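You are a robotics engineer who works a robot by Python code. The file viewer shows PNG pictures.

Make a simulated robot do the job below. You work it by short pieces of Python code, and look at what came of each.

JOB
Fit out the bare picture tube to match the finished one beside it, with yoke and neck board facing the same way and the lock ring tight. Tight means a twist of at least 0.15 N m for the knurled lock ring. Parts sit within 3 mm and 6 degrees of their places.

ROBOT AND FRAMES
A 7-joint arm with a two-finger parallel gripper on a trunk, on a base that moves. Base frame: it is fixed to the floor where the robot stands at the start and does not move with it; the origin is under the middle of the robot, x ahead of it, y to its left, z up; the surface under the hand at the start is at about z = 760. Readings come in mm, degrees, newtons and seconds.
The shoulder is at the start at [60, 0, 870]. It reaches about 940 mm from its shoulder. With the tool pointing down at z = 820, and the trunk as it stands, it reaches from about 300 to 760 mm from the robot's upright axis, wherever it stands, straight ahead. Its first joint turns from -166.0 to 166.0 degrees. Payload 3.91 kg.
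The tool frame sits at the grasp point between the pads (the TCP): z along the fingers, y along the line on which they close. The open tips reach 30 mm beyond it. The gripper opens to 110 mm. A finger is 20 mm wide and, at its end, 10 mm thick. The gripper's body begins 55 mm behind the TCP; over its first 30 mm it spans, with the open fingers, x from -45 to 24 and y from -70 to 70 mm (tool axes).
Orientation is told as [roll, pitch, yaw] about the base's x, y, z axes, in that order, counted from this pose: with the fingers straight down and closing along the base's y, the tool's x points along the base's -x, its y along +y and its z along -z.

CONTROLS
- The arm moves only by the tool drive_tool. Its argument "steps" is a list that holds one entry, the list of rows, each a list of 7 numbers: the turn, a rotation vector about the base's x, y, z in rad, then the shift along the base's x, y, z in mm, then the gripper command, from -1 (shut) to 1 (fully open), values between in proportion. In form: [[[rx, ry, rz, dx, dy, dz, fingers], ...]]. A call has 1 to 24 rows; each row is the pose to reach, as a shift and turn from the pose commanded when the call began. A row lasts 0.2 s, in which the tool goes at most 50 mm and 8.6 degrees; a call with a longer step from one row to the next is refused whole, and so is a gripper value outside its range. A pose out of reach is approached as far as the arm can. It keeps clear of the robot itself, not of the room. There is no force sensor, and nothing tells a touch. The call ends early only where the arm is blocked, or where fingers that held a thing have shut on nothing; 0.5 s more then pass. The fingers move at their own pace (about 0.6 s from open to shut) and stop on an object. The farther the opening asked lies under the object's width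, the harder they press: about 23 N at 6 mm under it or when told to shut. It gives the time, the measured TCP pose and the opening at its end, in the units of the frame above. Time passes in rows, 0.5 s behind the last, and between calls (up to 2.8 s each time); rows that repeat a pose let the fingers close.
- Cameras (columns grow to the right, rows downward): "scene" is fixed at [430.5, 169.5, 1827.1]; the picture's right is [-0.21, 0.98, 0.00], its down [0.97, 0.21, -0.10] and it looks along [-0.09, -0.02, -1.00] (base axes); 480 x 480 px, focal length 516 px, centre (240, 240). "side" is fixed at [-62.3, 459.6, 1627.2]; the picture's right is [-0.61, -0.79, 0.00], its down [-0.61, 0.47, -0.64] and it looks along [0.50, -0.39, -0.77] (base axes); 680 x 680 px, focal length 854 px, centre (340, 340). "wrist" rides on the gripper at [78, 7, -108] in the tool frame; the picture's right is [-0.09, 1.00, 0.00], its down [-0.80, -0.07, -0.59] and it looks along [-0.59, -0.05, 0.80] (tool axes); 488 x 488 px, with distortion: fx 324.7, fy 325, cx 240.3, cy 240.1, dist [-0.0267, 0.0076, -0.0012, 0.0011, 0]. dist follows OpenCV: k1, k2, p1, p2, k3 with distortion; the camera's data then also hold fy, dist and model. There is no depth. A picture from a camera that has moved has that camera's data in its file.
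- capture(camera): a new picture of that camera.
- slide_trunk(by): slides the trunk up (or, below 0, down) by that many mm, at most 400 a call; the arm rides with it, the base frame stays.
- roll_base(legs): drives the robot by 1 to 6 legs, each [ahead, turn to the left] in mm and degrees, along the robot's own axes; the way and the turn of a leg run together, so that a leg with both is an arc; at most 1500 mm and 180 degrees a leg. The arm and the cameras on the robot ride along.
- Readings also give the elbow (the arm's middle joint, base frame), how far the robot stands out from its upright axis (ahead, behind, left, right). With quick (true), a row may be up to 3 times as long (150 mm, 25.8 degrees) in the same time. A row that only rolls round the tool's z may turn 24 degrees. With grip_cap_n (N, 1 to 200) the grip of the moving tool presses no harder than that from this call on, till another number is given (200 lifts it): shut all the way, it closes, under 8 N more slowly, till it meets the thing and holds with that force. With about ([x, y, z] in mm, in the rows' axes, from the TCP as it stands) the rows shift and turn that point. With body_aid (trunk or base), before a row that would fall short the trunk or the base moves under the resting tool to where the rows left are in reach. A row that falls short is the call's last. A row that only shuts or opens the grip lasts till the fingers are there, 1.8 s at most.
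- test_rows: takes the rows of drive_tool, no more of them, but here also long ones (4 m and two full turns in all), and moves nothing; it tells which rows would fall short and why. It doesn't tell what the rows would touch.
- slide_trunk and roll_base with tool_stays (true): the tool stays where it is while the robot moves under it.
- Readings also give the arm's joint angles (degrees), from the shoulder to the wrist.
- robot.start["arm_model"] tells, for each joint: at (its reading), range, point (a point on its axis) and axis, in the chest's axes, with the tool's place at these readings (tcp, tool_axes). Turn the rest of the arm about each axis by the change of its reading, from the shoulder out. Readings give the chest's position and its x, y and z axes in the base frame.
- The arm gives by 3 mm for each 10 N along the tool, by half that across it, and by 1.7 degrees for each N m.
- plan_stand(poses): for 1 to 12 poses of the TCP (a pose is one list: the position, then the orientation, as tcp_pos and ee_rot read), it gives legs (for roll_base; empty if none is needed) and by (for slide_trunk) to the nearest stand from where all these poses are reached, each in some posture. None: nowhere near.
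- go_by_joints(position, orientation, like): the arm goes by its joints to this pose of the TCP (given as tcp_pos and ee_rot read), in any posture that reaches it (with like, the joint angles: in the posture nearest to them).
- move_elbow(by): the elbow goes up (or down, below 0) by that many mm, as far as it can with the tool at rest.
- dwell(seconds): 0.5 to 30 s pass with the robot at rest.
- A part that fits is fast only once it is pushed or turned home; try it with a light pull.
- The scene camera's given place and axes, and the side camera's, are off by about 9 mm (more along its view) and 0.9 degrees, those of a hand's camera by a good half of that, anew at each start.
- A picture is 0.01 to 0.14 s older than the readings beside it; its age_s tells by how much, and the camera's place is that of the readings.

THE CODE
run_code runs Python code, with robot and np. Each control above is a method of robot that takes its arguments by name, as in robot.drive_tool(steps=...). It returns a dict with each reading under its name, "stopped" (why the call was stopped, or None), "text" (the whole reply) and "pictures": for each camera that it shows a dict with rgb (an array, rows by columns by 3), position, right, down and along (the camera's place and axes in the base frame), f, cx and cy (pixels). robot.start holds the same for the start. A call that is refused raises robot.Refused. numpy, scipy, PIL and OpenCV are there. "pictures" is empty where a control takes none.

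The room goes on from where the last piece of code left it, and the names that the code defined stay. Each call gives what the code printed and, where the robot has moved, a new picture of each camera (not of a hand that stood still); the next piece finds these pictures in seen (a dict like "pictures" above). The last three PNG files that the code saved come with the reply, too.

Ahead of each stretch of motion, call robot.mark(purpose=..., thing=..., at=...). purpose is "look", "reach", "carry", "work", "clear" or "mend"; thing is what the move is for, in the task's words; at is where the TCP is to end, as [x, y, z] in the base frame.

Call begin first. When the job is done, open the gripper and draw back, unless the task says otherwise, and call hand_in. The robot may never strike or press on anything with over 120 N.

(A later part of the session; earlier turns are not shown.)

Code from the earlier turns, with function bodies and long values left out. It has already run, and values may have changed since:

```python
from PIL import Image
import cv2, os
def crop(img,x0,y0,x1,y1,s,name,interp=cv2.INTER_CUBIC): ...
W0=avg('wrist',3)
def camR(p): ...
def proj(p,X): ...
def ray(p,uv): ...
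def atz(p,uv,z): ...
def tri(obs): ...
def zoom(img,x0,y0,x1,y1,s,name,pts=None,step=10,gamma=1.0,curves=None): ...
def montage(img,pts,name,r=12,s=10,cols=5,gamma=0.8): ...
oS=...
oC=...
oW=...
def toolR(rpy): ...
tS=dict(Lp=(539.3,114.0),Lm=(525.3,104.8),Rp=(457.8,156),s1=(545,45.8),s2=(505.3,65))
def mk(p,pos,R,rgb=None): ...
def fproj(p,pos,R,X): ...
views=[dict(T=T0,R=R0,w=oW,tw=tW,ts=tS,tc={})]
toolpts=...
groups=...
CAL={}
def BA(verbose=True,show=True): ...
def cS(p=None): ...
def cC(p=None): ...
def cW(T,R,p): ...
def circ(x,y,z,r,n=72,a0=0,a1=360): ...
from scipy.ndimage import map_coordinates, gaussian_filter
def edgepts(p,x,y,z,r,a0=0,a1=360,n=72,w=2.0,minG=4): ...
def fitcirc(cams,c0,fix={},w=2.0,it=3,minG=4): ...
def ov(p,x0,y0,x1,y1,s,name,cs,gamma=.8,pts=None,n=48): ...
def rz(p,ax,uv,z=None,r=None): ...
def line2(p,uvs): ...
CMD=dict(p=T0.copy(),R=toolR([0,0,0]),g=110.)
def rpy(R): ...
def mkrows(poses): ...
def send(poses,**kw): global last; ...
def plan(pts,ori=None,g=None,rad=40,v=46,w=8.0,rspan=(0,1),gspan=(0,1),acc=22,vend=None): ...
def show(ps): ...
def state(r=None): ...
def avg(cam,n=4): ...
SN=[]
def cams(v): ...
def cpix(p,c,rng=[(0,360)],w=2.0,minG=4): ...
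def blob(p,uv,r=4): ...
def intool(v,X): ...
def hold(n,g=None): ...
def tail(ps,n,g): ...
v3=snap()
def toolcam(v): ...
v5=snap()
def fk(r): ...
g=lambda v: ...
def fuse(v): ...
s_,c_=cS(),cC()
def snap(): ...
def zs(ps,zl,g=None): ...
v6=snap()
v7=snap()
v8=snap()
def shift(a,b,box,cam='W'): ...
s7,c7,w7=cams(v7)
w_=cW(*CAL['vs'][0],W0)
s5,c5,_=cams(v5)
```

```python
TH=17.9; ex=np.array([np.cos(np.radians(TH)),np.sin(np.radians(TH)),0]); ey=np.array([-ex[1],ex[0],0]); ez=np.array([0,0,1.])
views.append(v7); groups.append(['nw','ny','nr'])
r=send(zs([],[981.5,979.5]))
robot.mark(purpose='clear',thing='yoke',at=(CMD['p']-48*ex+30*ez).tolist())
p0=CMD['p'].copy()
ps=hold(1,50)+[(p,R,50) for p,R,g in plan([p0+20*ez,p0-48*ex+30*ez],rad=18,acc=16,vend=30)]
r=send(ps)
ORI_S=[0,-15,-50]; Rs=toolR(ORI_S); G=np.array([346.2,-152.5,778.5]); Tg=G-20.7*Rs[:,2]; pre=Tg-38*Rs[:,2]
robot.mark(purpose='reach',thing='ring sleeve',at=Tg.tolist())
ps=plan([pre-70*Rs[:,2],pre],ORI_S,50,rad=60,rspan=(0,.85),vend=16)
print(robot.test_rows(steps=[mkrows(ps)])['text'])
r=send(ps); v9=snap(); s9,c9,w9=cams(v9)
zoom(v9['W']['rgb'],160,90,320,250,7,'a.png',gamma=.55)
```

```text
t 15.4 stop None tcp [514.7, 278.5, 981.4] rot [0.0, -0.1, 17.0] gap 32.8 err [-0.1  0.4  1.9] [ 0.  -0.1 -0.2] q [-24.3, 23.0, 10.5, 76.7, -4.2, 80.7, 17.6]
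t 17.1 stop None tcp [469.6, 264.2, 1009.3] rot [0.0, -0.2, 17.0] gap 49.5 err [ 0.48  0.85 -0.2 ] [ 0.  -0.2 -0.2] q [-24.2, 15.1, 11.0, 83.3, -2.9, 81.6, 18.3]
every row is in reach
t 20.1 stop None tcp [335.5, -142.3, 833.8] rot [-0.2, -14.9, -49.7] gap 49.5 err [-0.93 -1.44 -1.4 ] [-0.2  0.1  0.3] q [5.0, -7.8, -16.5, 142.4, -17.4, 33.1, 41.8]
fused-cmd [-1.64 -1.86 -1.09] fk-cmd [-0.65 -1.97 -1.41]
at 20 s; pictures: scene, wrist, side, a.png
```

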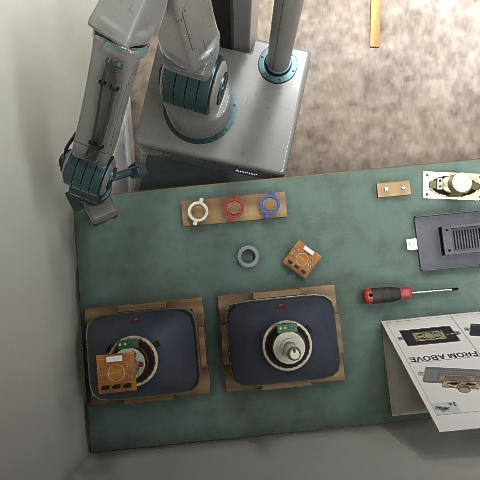

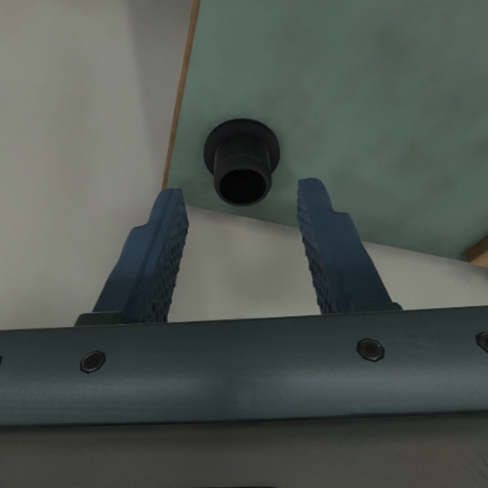

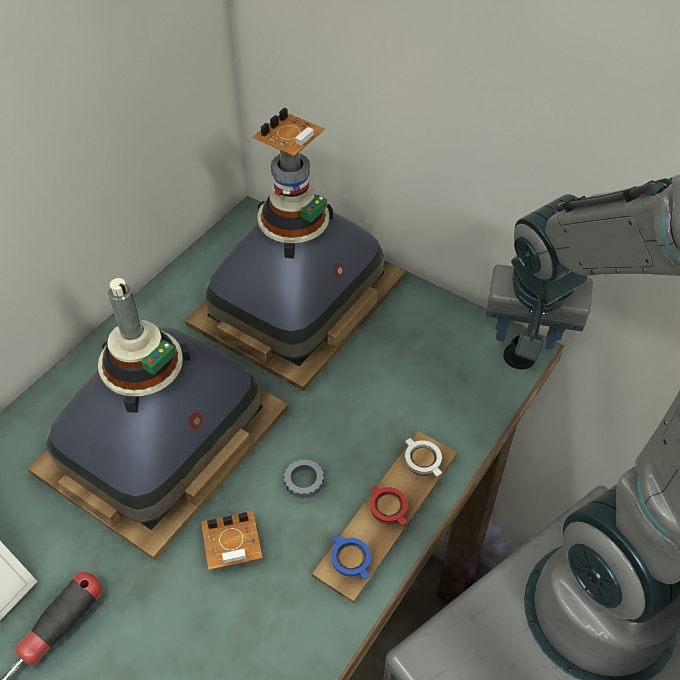

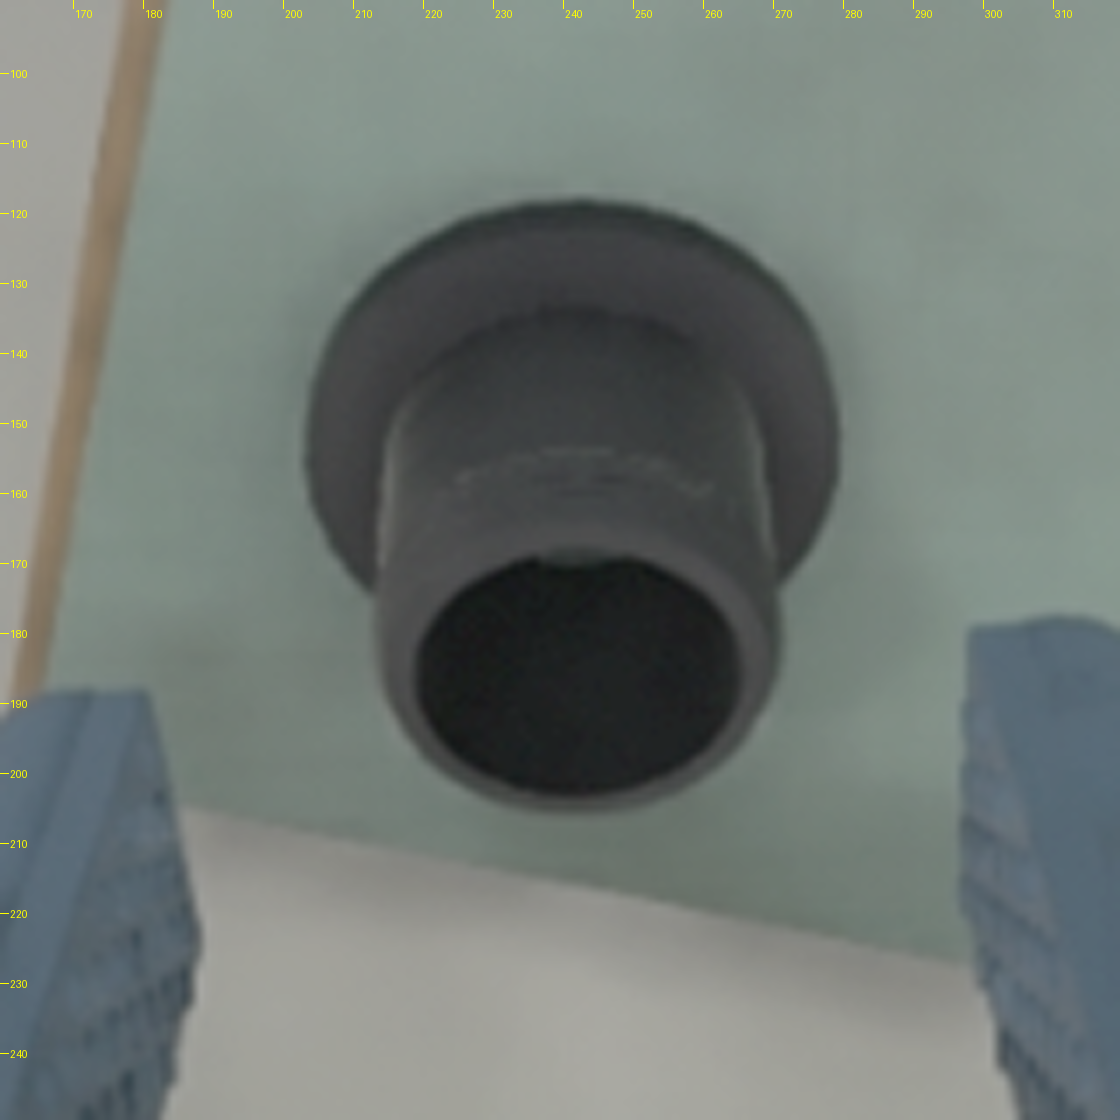

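```python
X=atz(w9,(241.8,186.5),787.5); print(X)
a,f=cpix(w9,[*X,11.8],minG=2,w=3); print(f)
v9['w']['sl']=a
oS['sl']=cpix(s_,[346.2,-152.5,787.5,11.8],minG=2,w=1.2)[0]; oC['sl']=cpix(c5,[346.2,-152.5,787.5,11.8],minG=2,rng=[(20,200)])[0]; oW['sl']=cpix(w_,[346.2,-152.5,787.5,11.8],minG=2)[0]
oC.pop('sl')
for k in 'wyr':
    oC['n'+k]=blob(c9,proj(c9,tri([(w7,v7['w']['n'+k]),(s7,oS['n'+k])])[0])[0],2.5)
v7['tw']={'h'+k:v7['w']['n'+k] for k in 'wyr'}; v7['ts']={'h'+k:oS['n'+k] for k in 'wyr'}
print('yoke moved since press',shift(v7,v9,(138,338,178,378),'S'))
BA(show=False)
for k in ['sl','nk','nw','ny','nr','fw','fy','fr','rr','rw','rb','lk']: print(k,CAL['X'][k])
w9=cW(*CAL['vs'][-1],v9['W']) if views[-1] is v9 else cams(v9)[2]
views.append(v9); BA(show=False); w9=cW(*CAL['vs'][-1],v9['W'])
SL=CAL['X']['sl']; print(SL,CAL['X']['nk'],CAL['vs'][-1][0]-CMD['p'])
print(fitcirc([w9],[*SL,11.8],fix={2:SL[2]},minG=2),fitcirc([(w9,[(50,210)])],[*SL[:2],757,21],fix={0:SL[0],1:SL[1]},w=3))
ov(w9,180,100,300,220,8,'a.png',[[*SL,11.8],[*SL[:2],SL[2]-1,14.3],[*SL[:2],SL[2]-10,14.5],[*SL[:2],760,14.5],[*SL[:2],757,21]],gamma=.5,n=36)
```

```text
[ 343.96 -153.18  787.5 ]
(array([ 344.88, -154.17,  787.5 ,   12.59]), 0.38, [73])
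yoke moved since press (array([ 0.35, -0.13], dtype=float32), 0.957)
cams
[[  4.41  -1.17   6.68   0.09  -0.17  -0.16]
 [  0.24   1.09 -13.96  -0.39   0.24  -0.36]
 [  0.9   -4.39  10.29  -0.41  -0.02  -0.52]]
sd
[[1.68 1.42 1.22 0.09 0.1  0.08]
 [1.85 1.93 1.38 0.11 0.11 0.1 ]
 [0.37 0.34 0.48 0.11 0.11 0.1 ]]
views
[[-0.04  0.11 -0.11 -0.    0.01 -0.04]
 [ 0.07  0.23 -0.02 -0.01  0.   -0.03]
 [-0.16 -0.   -0.16 -0.01  0.    0.04]
 [ 0.29  0.13  0.32  0.02 -0.07  0.04]
 [-0.15 -0.52 -0.01 -0.02  0.    0.01]]
rms 0.2922224788553648 big [('C', 'nr', array([-3.7, -1.1])), ('W3', 'f_nl', array([-1. ,  0.5]))]
{'Lp': array([  9.79, -55.26,  29.96]), 'Lm': array([ -9.8 , -55.3 ,  30.09]), 'Rp': array([ 9.83, 55.28, 30.09]), 'Rm': array([-9.74, 55.29, 30.06]), 's1': array([ 22.99, -25.05, -63.09]), 's2': array([ 23.12,  24.89, -63.08]), 'Lp1': array([  9.72, -29.36,  29.88]), 'Rp1': array([ 9.78, 29.36, 29.94]), 'hw': array([ 33.12, -12.38,  32.04]), 'hy': array([33.25, -4.3 , 31.81]), 'hr': array([33.34, 11.61, 32.06]), 'hh': array([-0.64, -0.08, 20.13])}
sl [ 346.16 -152.17  787.29]
nk [ 515.58  278.9  1030.49]
nw [486.52 257.2  949.15]
ny [484.07 264.84 949.11]
nr [479.3  280.16 949.09]
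fw [572.58  -4.31 948.96]
fy [570.02   3.29 949.  ]
fr [565.21  18.52 949.  ]
rr [276.06 127.09 779.91]
rw [299.29  55.66 779.91]
rb [252.66 198.33 779.92]
lk [367.13 177.54 769.07]
cams
[[  3.02  -0.99   5.91   0.09  -0.07  -0.18]
 [  1.05   1.55 -14.64  -0.33   0.2   -0.32]
 [  1.2   -4.3    9.78  -0.34  -0.08  -0.52]]
sd
[[1.63 1.41 1.18 0.08 0.1  0.07]
 [1.83 1.94 1.37 0.11 0.1  0.1 ]
 [0.36 0.34 0.45 0.1  0.11 0.1 ]]
views
[[-0.13 -0.09  0.13 -0.02 -0.   -0.05]
 [-0.12  0.12 -0.09 -0.01  0.02 -0.03]
 [-0.34 -0.11 -0.21 -0.02  0.02  0.06]
 [ 0.37  0.15  0.31  0.02 -0.07  0.03]
 [-0.18 -0.63 -0.03 -0.02  0.    0.01]
 [ 0.45  0.53 -0.11  0.02 -0.02  0.01]]
rms 0.29216656528079943 big [('C', 'nr', array([-3.6, -1.1])), ('W3', 'f_nl', array([-1. ,  0.5]))]
{'Lp': array([  9.93, -55.3 ,  29.95]), 'Lm': array([ -9.69, -55.34,  30.07]), 'Rp': array([10.01, 55.52, 29.99]), 'Rm': array([-9.63, 55.55, 30.04]), 's1': array([ 23.13, -24.86, -63.43]), 's2': array([ 23.26,  25.19, -63.41]), 'Lp1': array([  9.82, -29.32,  29.94]), 'Rp1': array([ 9.89, 29.58, 29.97]), 'hw': array([ 33.41, -12.21,  31.86]), 'hy': array([33.53, -4.12, 31.62]), 'hr': array([33.63, 11.82, 31.86]), 'hh': array([-0.5 ,  0.08, 20.07])}
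[ 345.13 -152.84  787.93] [ 515.33  278.96 1030.6 ] [-1.19 -1.33 -1.2 ]
(array([ 345.09, -152.94,  787.93,   12.58]), 0.36, [75]) (array([ 345.13, -152.84,  758.51,   20.95]), 0.1, [40])
at 20 s; pictures: a.png
```

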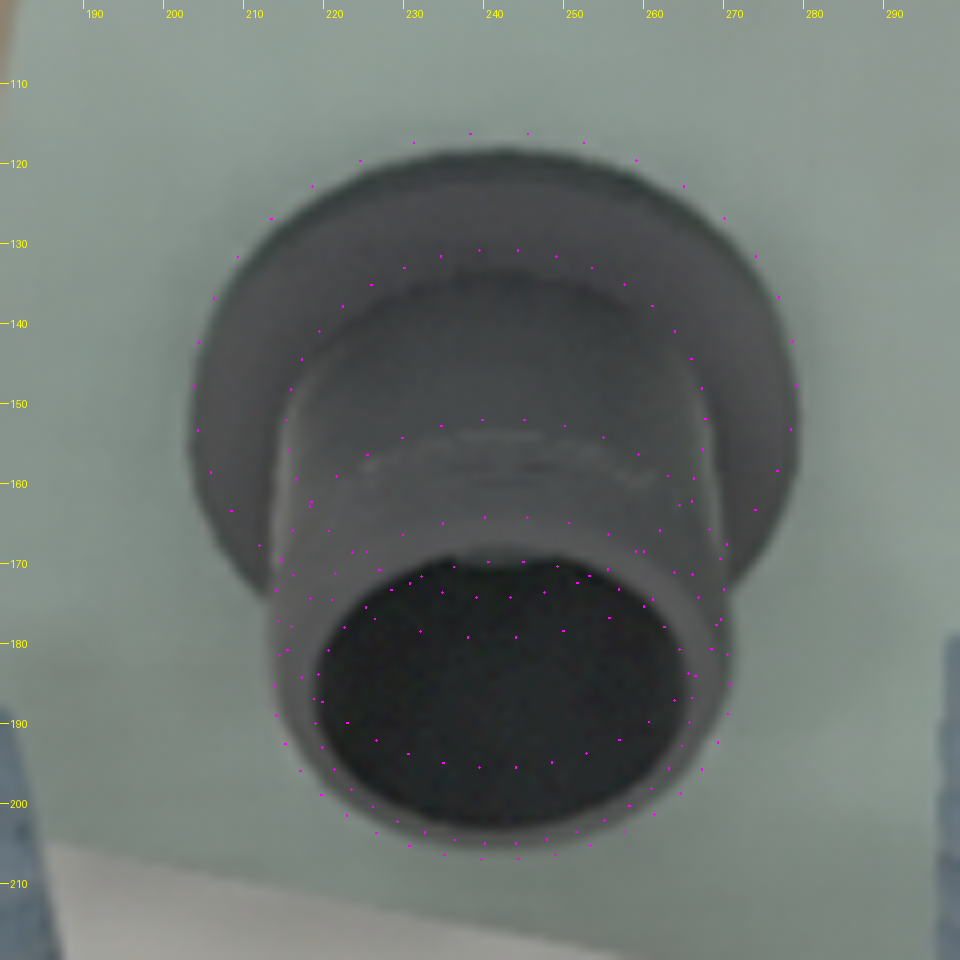

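```python
oC.pop('nr')
X=atz(w9,(241.9,186.6),787.3)
a,f=cpix(w9,[*X,11.8],minG=2,w=1.2); print(a,f); v9['w']['sl']=a
BA(verbose=False); SL=CAL['X']['sl']; e=CAL['vs'][-1][0]-CMD['p']; print(SL,e,CAL['X']['nk'])
G=np.array([SL[0],SL[1],SL[2]-9]); Tg=G-20.7*Rs[:,2]-e
print(Tg)
r=send(plan([Tg],acc=14,vend=10))
va=snap(); wa=cams(va)[2]
print(proj(wa,SL), intool(va,G))
```

```text
(np.float64(242.13912887118866), np.float64(186.75305542435254)) (array([ 344.7 , -152.49,  787.3 ,   11.72]), 0.11, [90])
[ 345.15 -152.77  787.13] [-1.08 -1.47 -1.1 ] [ 515.51  279.09 1030.55]
[ 342.78 -147.2   799.22]
t 21.3 stop None tcp [340.9, -146.9, 798.0] rot [-0.2, -14.9, -49.7] gap 49.5 err [-1.88  0.3  -1.22] [-0.2  0.1  0.3] q [5.6, -1.6, -17.3, 144.0, -17.5, 25.2, 41.9]
fused-cmd [-0.74  0.13 -1.31] fk-cmd [ 0.07 -0.6  -0.28]
[[237.63 232.59]] [-1.05 -1.26 20.75]
at 21 s; pictures: scene, wrist, side
```

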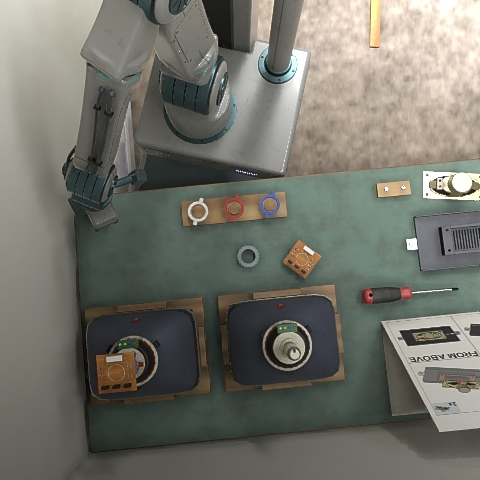

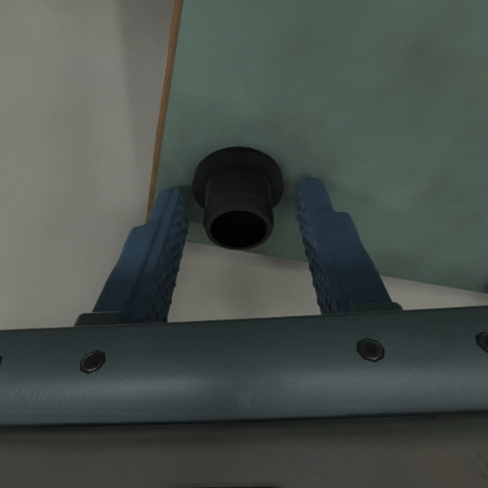

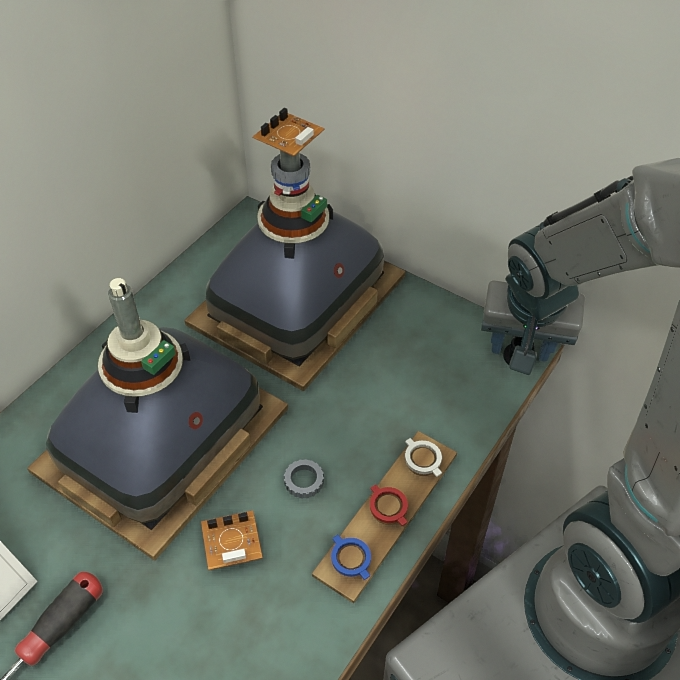

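```python
r=send(hold(1,0),grip_cap_n=22); vb=snap()
def handcam(v,pitch=0): return cW(np.zeros(3),toolR([0,pitch,0]),v['W'])
hb=handcam(vb,-15); X=atz(hb,(241,232),-11)
f=fitcirc([hb],[*X,11.75],fix={3:11.75},w=2.5,minG=2); print(f); f=fitcirc([hb],f[0],fix={3:11.75},w=1.2,minG=2); print(f)
if r['stopped'] is None and 26<r['finger_gap']<31:
    NK=np.array([515.3,278.6,1030.5]); off=5.6*ex
    robot.mark(purpose='carry',thing='ring sleeve',at=[*(NK-off)[:2],1001])
    top=NK-off+ez*(40+30)
    p0=CMD['p']
    ps=plan([p0+[0,6,90],top-70*ey-35*ex+12*ez,top],[0,-15,17.5],rad=[70,70],rspan=(.2,.95),acc=14,vend=16)
    print(robot.test_rows(steps=[mkrows(ps)])['text'])
    r=send(ps); vc=snap()
    zoom(vc['W']['rgb'],160,80,320,270,6,'a.png',gamma=.55); zoom(vc['S']['rgb'],60,190,170,330,8,'b.png',gamma=.7)
```

```text
t 21.8 stop None tcp [340.7, -146.7, 798.1] rot [-0.2, -14.9, -49.7] gap 28.1 err [-2.08  0.5  -1.12] [-0.2  0.1  0.3] q [5.6, -1.7, -17.3, 144.0, -17.5, 25.2, 41.9]
fused-cmd [-0.94  0.33 -1.26] fk-cmd [-0.01 -0.62  0.23]
(array([-0.53,  0.62, -4.95, 11.75]), 0.41, [70])
(array([-0.7 ,  0.82, -4.86, 11.75]), 0.31, [60])
every row is in reach
t 25.6 stop None tcp [508.0, 278.1, 1101.2] rot [0.2, -14.8, 17.4] gap 28.1 err [-1.97  1.22  0.7 ] [ 0.2  0.2 -0.1] q [-25.4, 14.7, 10.4, 70.0, -7.0, 81.2, 17.9]
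fused-cmd [-1.68  0.46  0.84] fk-cmd [-0.51 -0.42  1.32]
at 26 s; pictures: scene, wrist, side, a.png, b.png
```

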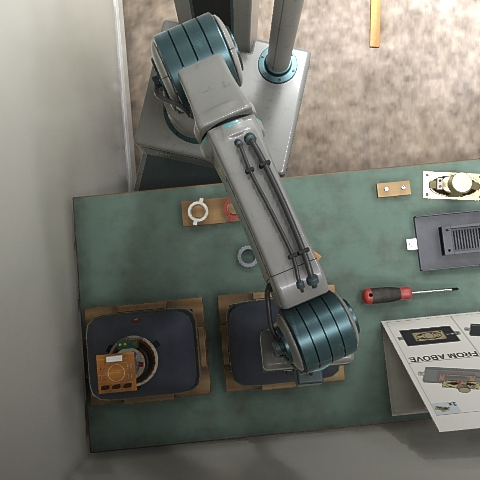

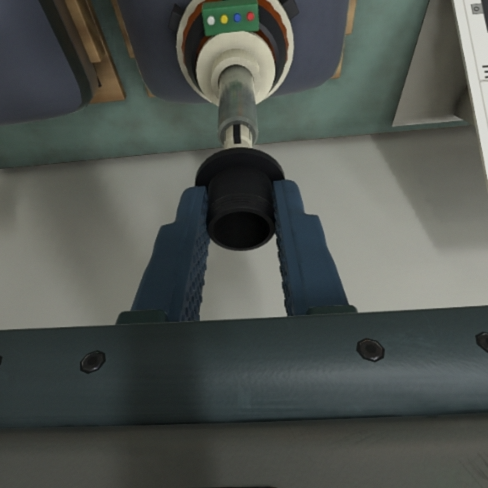

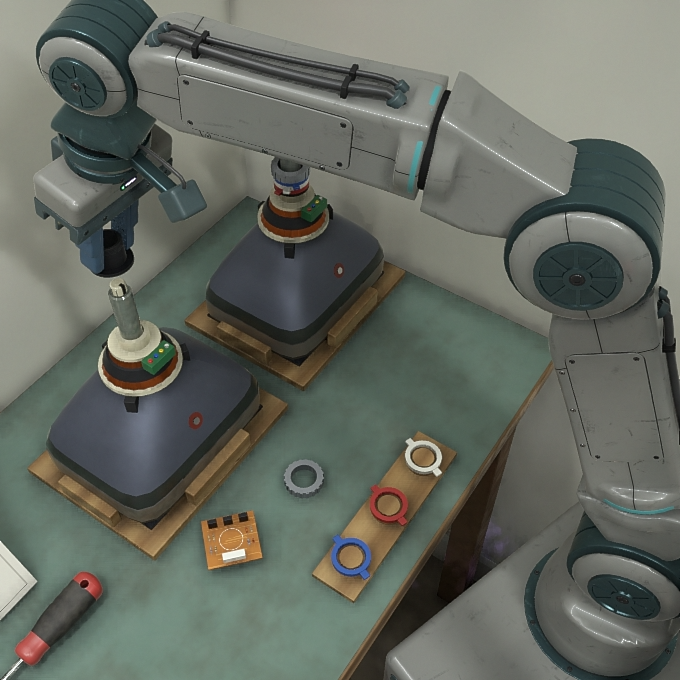

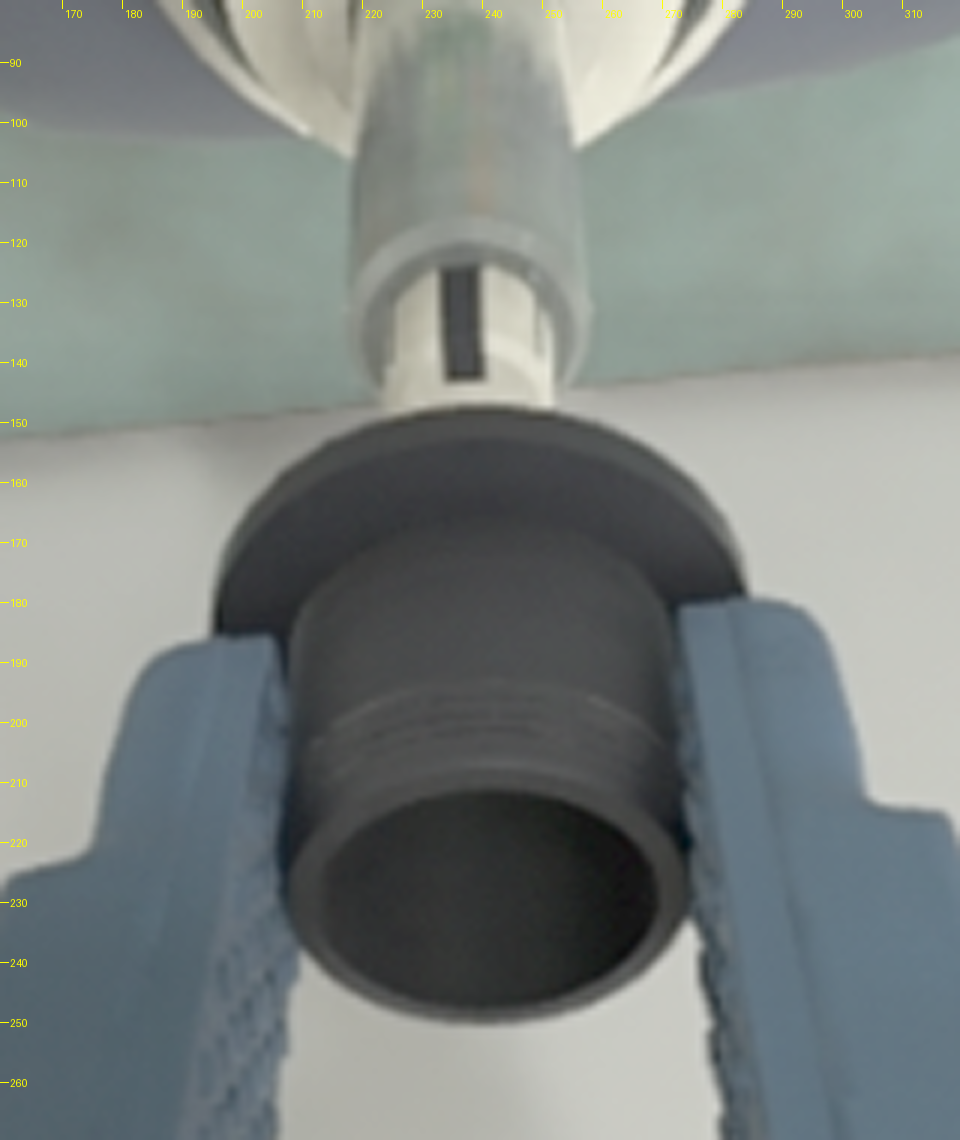

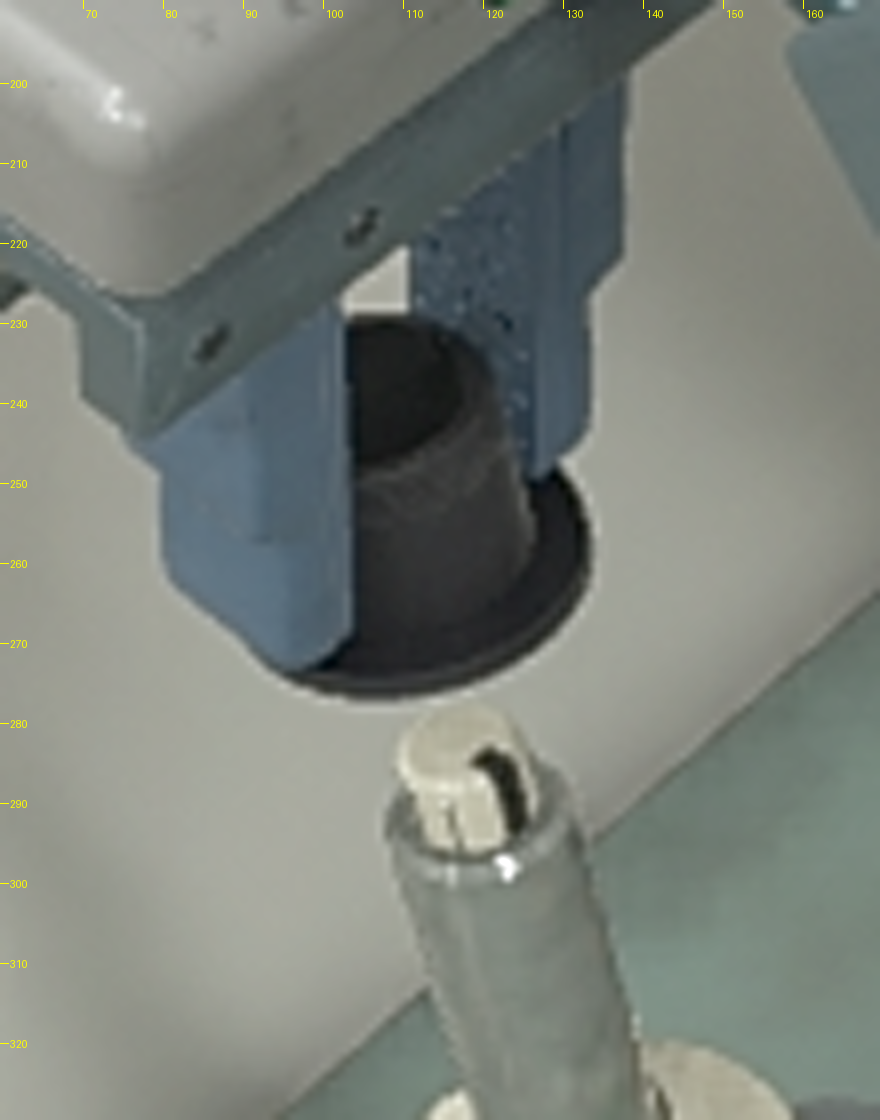

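```python
def autoview(v,wk=('nw','ny','nr'),sk=('s1','s2'),name='a.png'):
    s,c,w=cams(v)
    for k in wk:
        X=CAL['X'][k]; uv=proj(w,X)[0]; rr=3.2*325/np.linalg.norm(X-w['position'])*1.15
        if 6<uv[1]<310: v['w'][k]=blob(w,uv,rr)
    for k in sk:
        uv=proj(s,v['R']@CAL['TP'][k]+v['T'])[0]; v['ts'][k]=blob(s,uv,4)
    montage(v['W']['rgb'],v['w'],'t1.png',r=10,s=8,cols=6); montage(v['S']['rgb'],v['ts'],'t2.png',r=10,s=8,cols=6)
    Image.fromarray(np.vstack([np.array(Image.open('t1.png')),np.array(Image.open('t2.png'))])).save(name)
toolpts['s3']=([23.1,48,-63],3); CAL['TP']['s3']=np.array([23.1,48,-63.])
tS['s3']=blob(s_,(488.3,73),4)
for v in (v5,v7):
    s=cams(v)[0]
    for k in ('s2','s3'): v['ts'][k]=blob(s,proj(s,v['R']@CAL['TP'][k]+v['T'])[0],4)
autoview(vc,sk=('s2','s3'))
views.append(vc); BA(show=False)
NK=CAL['X']['nk']; Tv,Rv=CAL['vs'][-1]; print('neck',NK,'hand err',Tv-CMD['p'],rpy(Rv))
sc=cS(vc['S']); wc_=cW(Tv,Rv,vc['W'])
X=atz(wc_,(240.7,230.5),Tv[2]-11)
ft=fitcirc([wc_],[*X,11.73],fix={3:11.73},w=1.5,minG=2); print('sleeve top',ft)
ff=fitcirc([(wc_,[(125,270)]),(sc,[(120,230)])],[X[0],X[1],Tv[2]-40,21],w=2.5); print('flange',ff)
ff2=fitcirc([(wc_,[(125,270)]),(sc,[(120,230)])],ff[0],fix={3:21},w=1.5); print('flange',ff2)
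fn=fitcirc([(wc_,[(60,100),(-60,-25)]),(sc,[(-70,60)])],[*NK[:2],1018.5,11.1],w=2); print('shoulder',fn)
print('yoke disc',fitcirc([(wc_,[(70,160),(235,325)]),(sc,[(80,170)])],[*NK[:2],947,26.8],w=2))
ov(wc_,160,50,320,270,5,'b.png',[ft[0],ff2[0],[*NK,7.4],[*NK[:2],1018.5,11.1],[*NK[:2],961,11.75]],gamma=.55,n=36)
```

```text
cams
[[  2.94  -1.25   6.15   0.08  -0.07  -0.13]
 [  1.44   1.38 -14.73  -0.35   0.19  -0.27]
 [  1.21  -4.43   9.98  -0.39  -0.08  -0.47]]
sd
[[1.54 1.26 1.02 0.08 0.09 0.07]
 [1.81 1.88 1.26 0.11 0.1  0.09]
 [0.36 0.32 0.43 0.1  0.11 0.09]]
views
[[-0.27 -0.06  0.04 -0.03  0.04 -0.05]
 [-0.13  0.11 -0.09 -0.01  0.02 -0.03]
 [-0.36 -0.09 -0.21 -0.02  0.02  0.06]
 [ 0.38  0.11  0.35 -0.   -0.05  0.03]
 [-0.16 -0.72 -0.15 -0.06 -0.02  0.03]
 [ 0.59  0.39  0.    0.02 -0.02  0.01]
 [ 0.05  0.12  0.06  0.1  -0.02  0.  ]]
rms 0.1750010824770028 big [('W3', 'f_nl', array([-1. ,  0.5]))]
{'Lp': array([  9.93, -55.21,  30.01]), 'Lm': array([ -9.68, -55.27,  30.13]), 'Rp': array([ 9.93, 55.5 , 30.02]), 'Rm': array([-9.68, 55.51, 30.03]), 's1': array([ 23.24, -24.78, -63.32]), 's2': array([ 23.35,  25.14, -63.32]), 'Lp1': array([  9.81, -29.26,  29.95]), 'Rp1': array([ 9.86, 29.57, 29.95]), 'hw': array([ 33.39, -12.12,  31.74]), 'hy': array([33.51, -4.05, 31.51]), 'hr': array([33.58, 11.86, 31.77]), 'hh': array([-0.47,  0.1 , 20.02]), 's3': array([ 23.15,  46.12, -63.55])}
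neck [ 515.46  278.92 1030.64] hand err [-1.63  0.59  0.91] [  0.21 -14.93  17.42]
sleeve top (array([ 514.12,  279.42, 1089.92,   11.73]), 0.11, [75])
flange (array([ 513.31,  279.25, 1062.62,   20.63]), 0.11, [36, 27])
flange (array([ 513.85,  279.36, 1062.48,   21.  ]), 0.13, [36, 27])
shoulder (array([ 516.97,  279.47, 1019.58,    9.73]), 0.44, [11, 27])
yoke disc (array([515.92, 278.85, 944.33,  27.5 ]), 0.24, [43, 22])
at 26 s; pictures: t2.png, a.png, b.png
```

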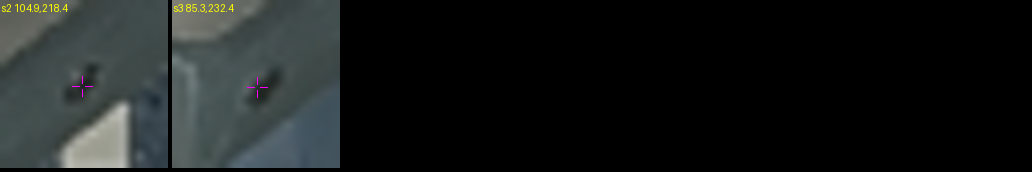

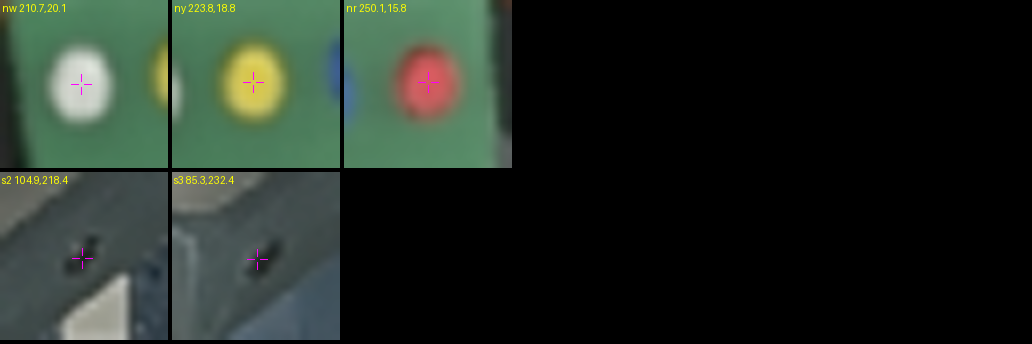

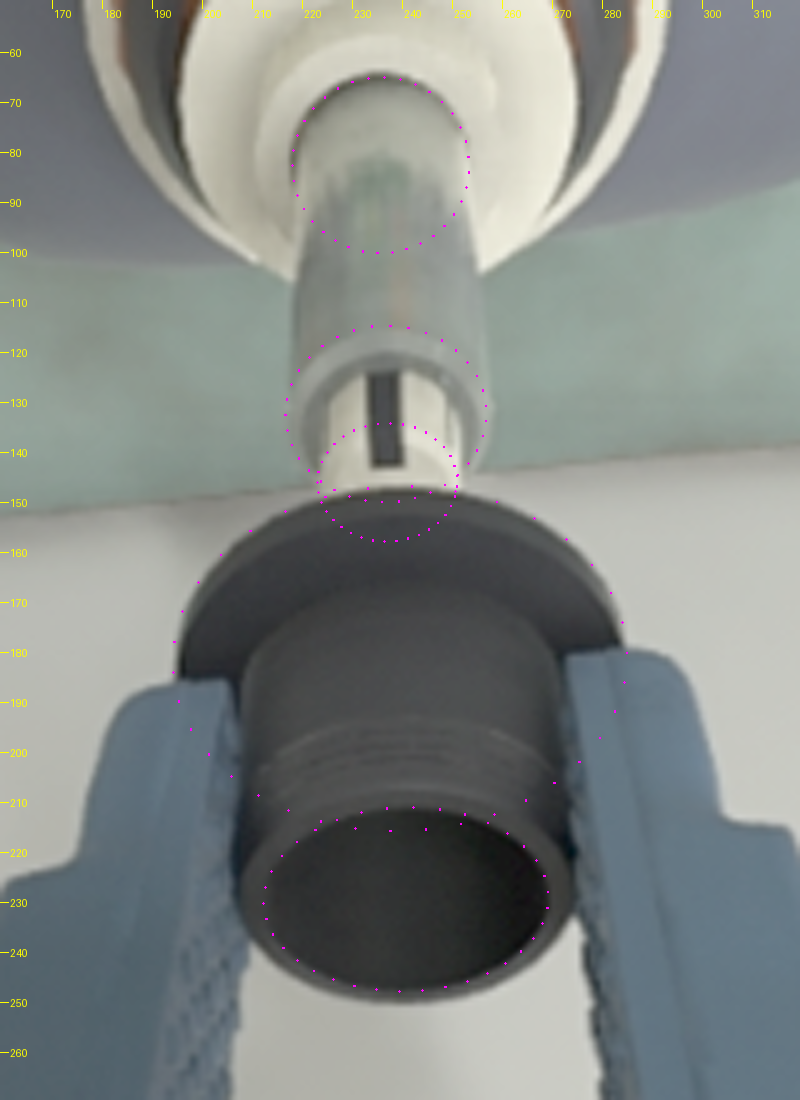

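```python
p=CMD['p']+[1.1,-.4,0]
ps=zs([(np.array([p[0],p[1],1093]),CMD['R'],0)],[1080,1069,1062,1057,1052])
r=send(ps); vd=snap()
print('in hand',shift(vc,vd,(205,200,278,255)))
if vd['T'][2]-CMD['p'][2]<2.5:
    r=send(zs([],[1044,1031,1018,1009,1004,1000,997])); ve=snap()
    print('in hand',shift(vd,ve,(190,140,290,200)))
zoom(SN[-1]['W']['rgb'],160,80,320,270,6,'a.png',gamma=.55); zoom(SN[-1]['S']['rgb'],80,260,190,400,8,'b.png',gamma=.7)
```

```text
t 27.1 stop None tcp [512.0, 277.3, 1051.5] rot [0.2, -14.8, 17.3] gap 28.1 err [ 0.93  0.82 -0.5 ] [ 0.2  0.2 -0.2] q [-24.9, 13.8, 10.2, 79.4, -6.9, 72.7, 18.5]
fused-cmd [-0.01  0.48 -0.66] fk-cmd [ 0.33 -1.    0.04]
in hand (array([-0.03,  0.66], dtype=float32), 0.889)
t 28.8 stop None tcp [511.6, 276.9, 1000.3] rot [0.2, -15.2, 17.3] gap 28.1 err [0.53 0.42 3.3 ] [ 0.2 -0.2 -0.2] q [-24.9, 13.9, 10.1, 87.6, -7.4, 64.2, 19.4]
fused-cmd [-0.08  0.26  3.4 ] fk-cmd [-0.01  0.07  4.36]
in hand (array([-0.24,  0.13], dtype=float32), 0.961)
at 29 s; pictures: scene, wrist, side, a.png, b.png
```

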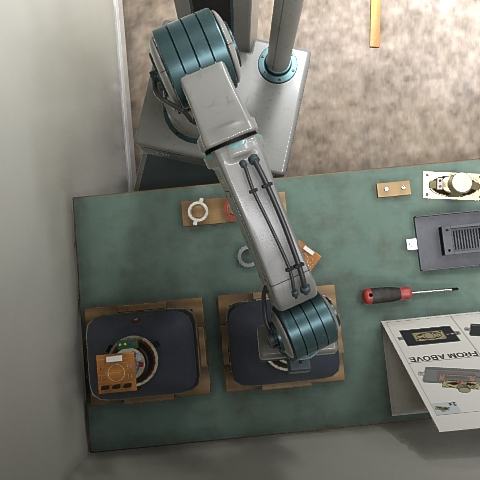

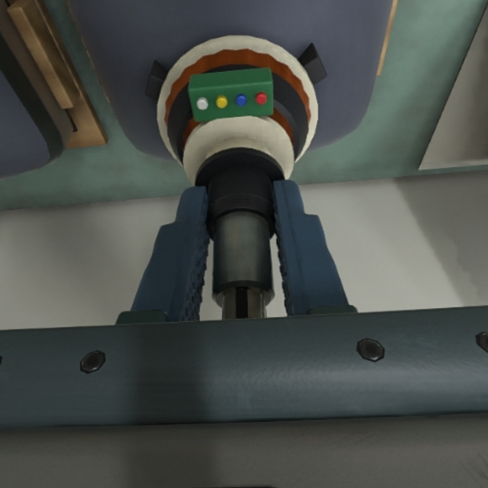

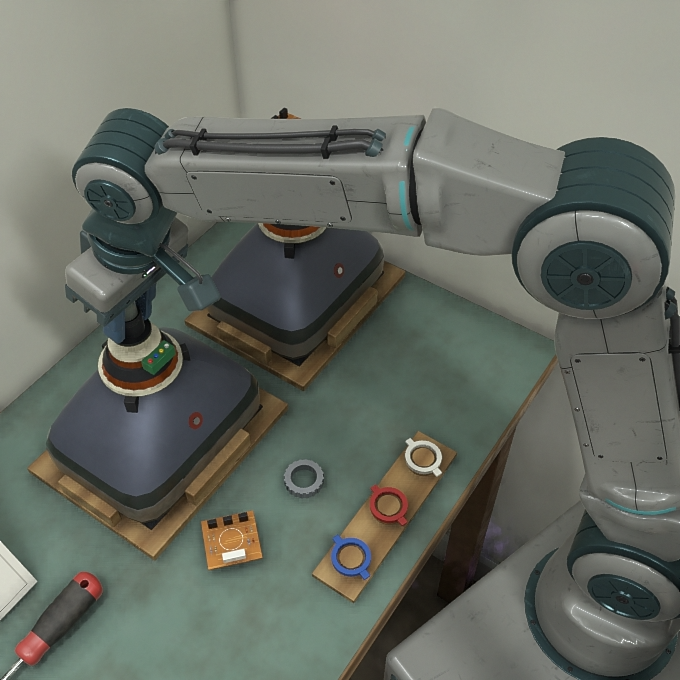

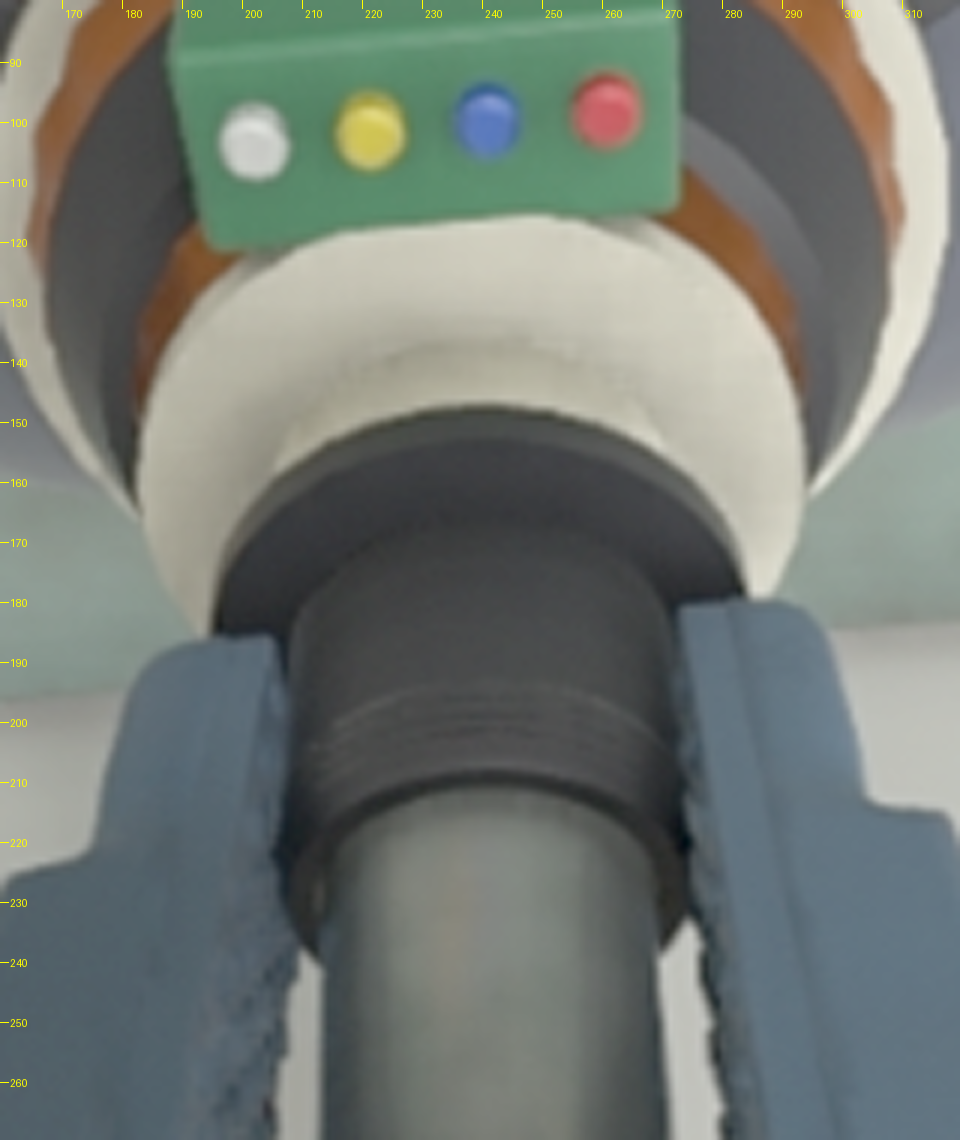

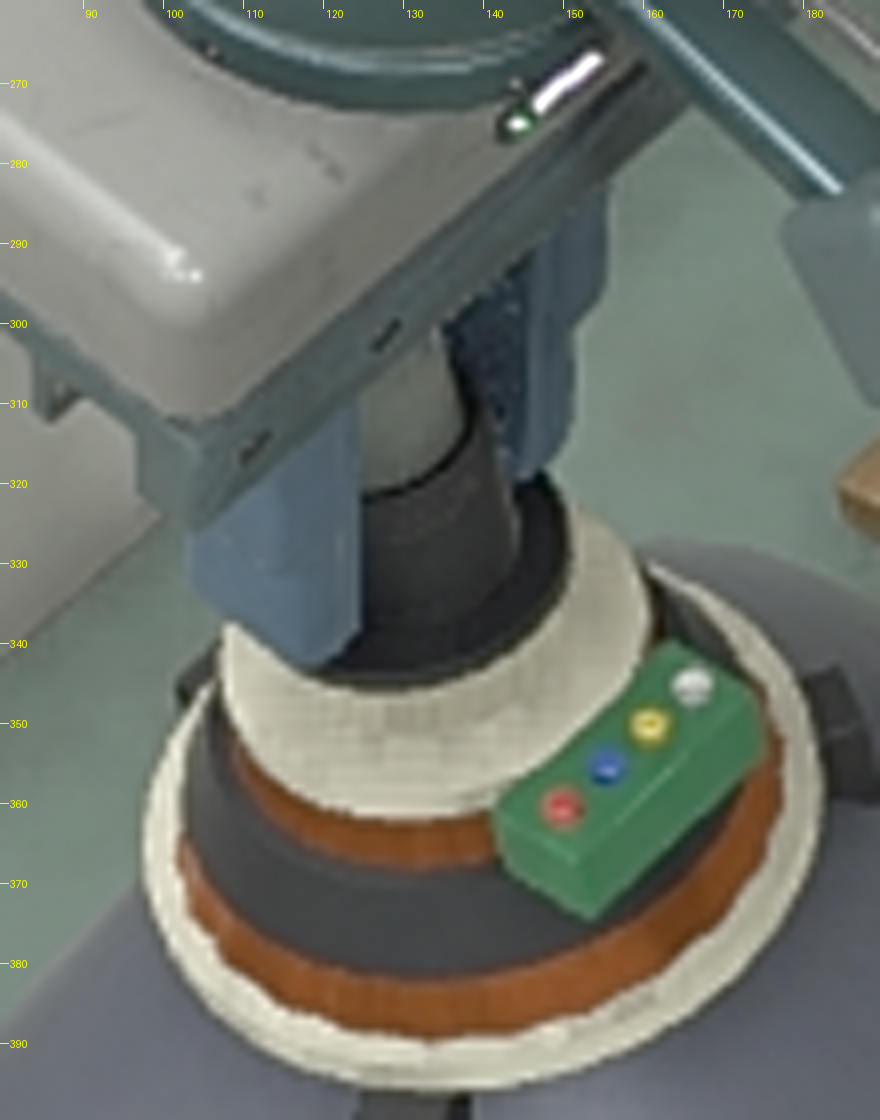

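```python
robot.mark(purpose='work',thing='ring sleeve',at=[*CMD['p'][:2],1000.5])
r=send(zs([],[1000.5,1003])); vf=snap()
print('hand in side',shift(ve,vf,(95,300,150,350),'S'),'yoke in wrist',shift(ve,vf,(185,65,280,122)))
for v in (ve,vf):
    s=cams(v)[0]; print(fitcirc([(s,[(130,215)])],[*NK[:2],962,20.9],fix={0:NK[0],1:NK[1],3:20.9}))
AF=(CAL['X']['fb1']+CAL['X']['fb2'])[:2]/2; s_=cS(); print(AF,rz(s_,AF,(291,196.1),r=20.9))
```

```text
t 29.4 stop None tcp [511.7, 277.0, 1000.3] rot [0.2, -15.1, 17.3] gap 28.1 err [ 0.63  0.52 -2.7 ] [ 0.2 -0.1 -0.2] q [-24.9, 13.9, 10.1, 87.6, -7.3, 64.4, 19.4]
fused-cmd [-0.    0.34 -2.59] fk-cmd [-0.35  0.31 -2.34]
hand in side (array([-0.03, -0.05], dtype=float32), 0.999) yoke in wrist (array([ 0.03, -0.03], dtype=float32), 1.0)
(array([515.46, 278.92, 961.6 ,  20.9 ]), 0.13, [21])
(array([515.46, 278.92, 961.67,  20.9 ]), 0.12, [21])
[600.66  17.37] [ 20.9  143.91 961.81]
at 29 s; pictures: scene, wrist, side
```

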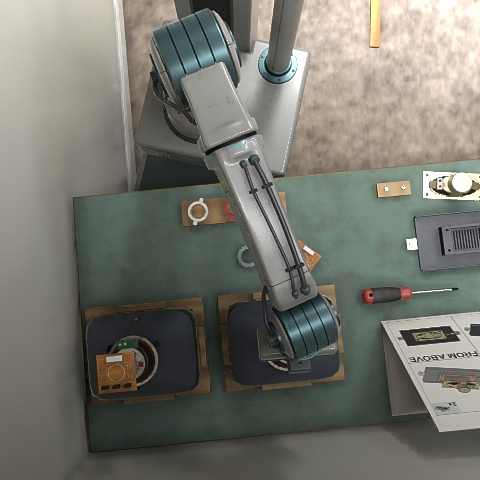

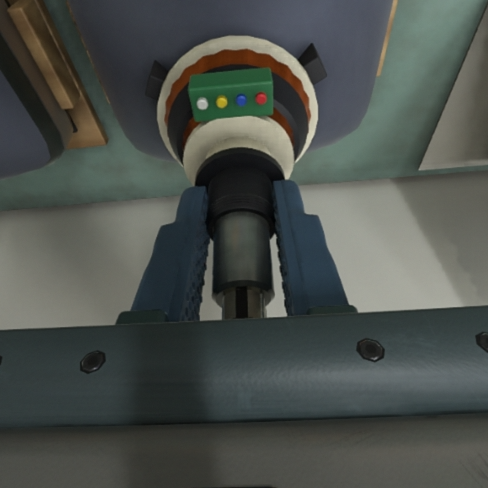

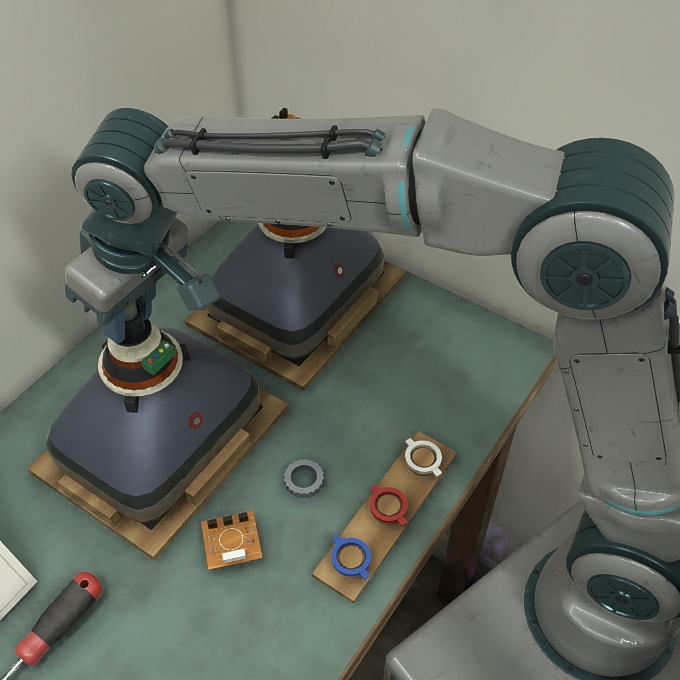

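```python
def ortho(p,c,half=36,s=6,yaw=0):
    """top view of the plane z=c[2]; up in the picture = direction yaw+180, as the wrist camera sees it"""
    a=np.arange(-half,half,1/s)+.5/s; B,A=np.meshgrid(a,a); t=np.radians(yaw)
    X=np.c_[c[0]+A.ravel()*np.cos(t)-B.ravel()*np.sin(t),c[1]+A.ravel()*np.sin(t)+B.ravel()*np.cos(t),np.full(A.size,c[2])]
    uv=proj(p,X).reshape(*A.shape,2).astype(np.float32)
    return cv2.remap(p['rgb'],uv[...,0],uv[...,1],cv2.INTER_CUBIC)
def tabang(p,c,guess,span=18):
    a=np.arange(guess-span,guess+span+.01,.25); prof=0
    for r in (24.5,25.5,26.5,27.5):
        uv=proj(p,np.c_[c[0]+r*np.cos(np.radians(a)),c[1]+r*np.sin(np.radians(a)),np.full(len(a),c[2])])
        prof=prof+np.stack([map_coordinates(p['rgb'][...,k].astype(float),[uv[:,1],uv[:,0]],order=1) for k in range(3)],1)/4
    ref=prof[len(a)//2]; d=np.linalg.norm(prof-ref,axis=1); m=len(a)//2
    hi=m+np.argmax(d[m:]>.5*d[-8:].mean()); lo=m-np.argmax(d[m::-1]>.5*d[:8].mean())
    return (a[hi]+a[lo])/2,a[hi]-a[lo]
s_,c_=cS(),cC(); w_=cW(*CAL['vs'][0],W0); w5=cW(*CAL['vs'][3],v5['W'])
for k in ('rr','rw','rb'):
    c=CAL['X'][k]; print(k,c,[tabang(p,c-[0,0,1],g) for p in (s_,c_) for g in (27,207)])
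AF3=lambda z:np.array([*AF,z])
def tabpoly(c,ang,z):
    t=np.radians(ang); e=np.array([np.cos(t),np.sin(t),0]); n=np.array([-e[1],e[0],0])
    return np.array([[c[0],c[1],z]+sg*(e*r+n*w) for sg in(1,-1) for r,w in [(21,-3.7),(24,-3.7),(27,-3.7),(29.3,-3.7),(29.3,0),(29.3,3.7),(27,3.7),(24,3.7),(21,3.7)]])
tabs=[(108,969.2),(133,974.9),(158,980.5)]
ims=[zoom(p['rgb'],*box,14,None,curves=[proj(p,tabpoly(AF,a,z)) for a,z in tabs],gamma=.8) for p,box in [(s_,(268,155,312,205)),(w_,(322,262,382,312)),(w5,(0,165,50,215))]]
for im,n in zip(ims,'abc'): im.save(n+'.png')
```

```text
rr [275.55 127.23 780.24] [(np.float64(25.625), np.float64(27.75)), (np.float64(209.625), np.float64(24.25)), (np.float64(28.625), np.float64(10.75)), (np.float64(204.5), np.float64(23.5))]
rw [298.68  55.74 780.24] [(np.float64(24.875), np.float64(28.75)), (np.float64(206.375), np.float64(9.25)), (np.float64(28.0), np.float64(19.0)), (np.float64(204.25), np.float64(28.0))]
rb [252.25 198.52 780.25] [(np.float64(25.5), np.float64(28.0)), (np.float64(204.75), np.float64(13.0)), (np.float64(26.375), np.float64(26.75)), (np.float64(204.75), np.float64(20.5))]
at 29 s; pictures: a.png, b.png, c.png
```

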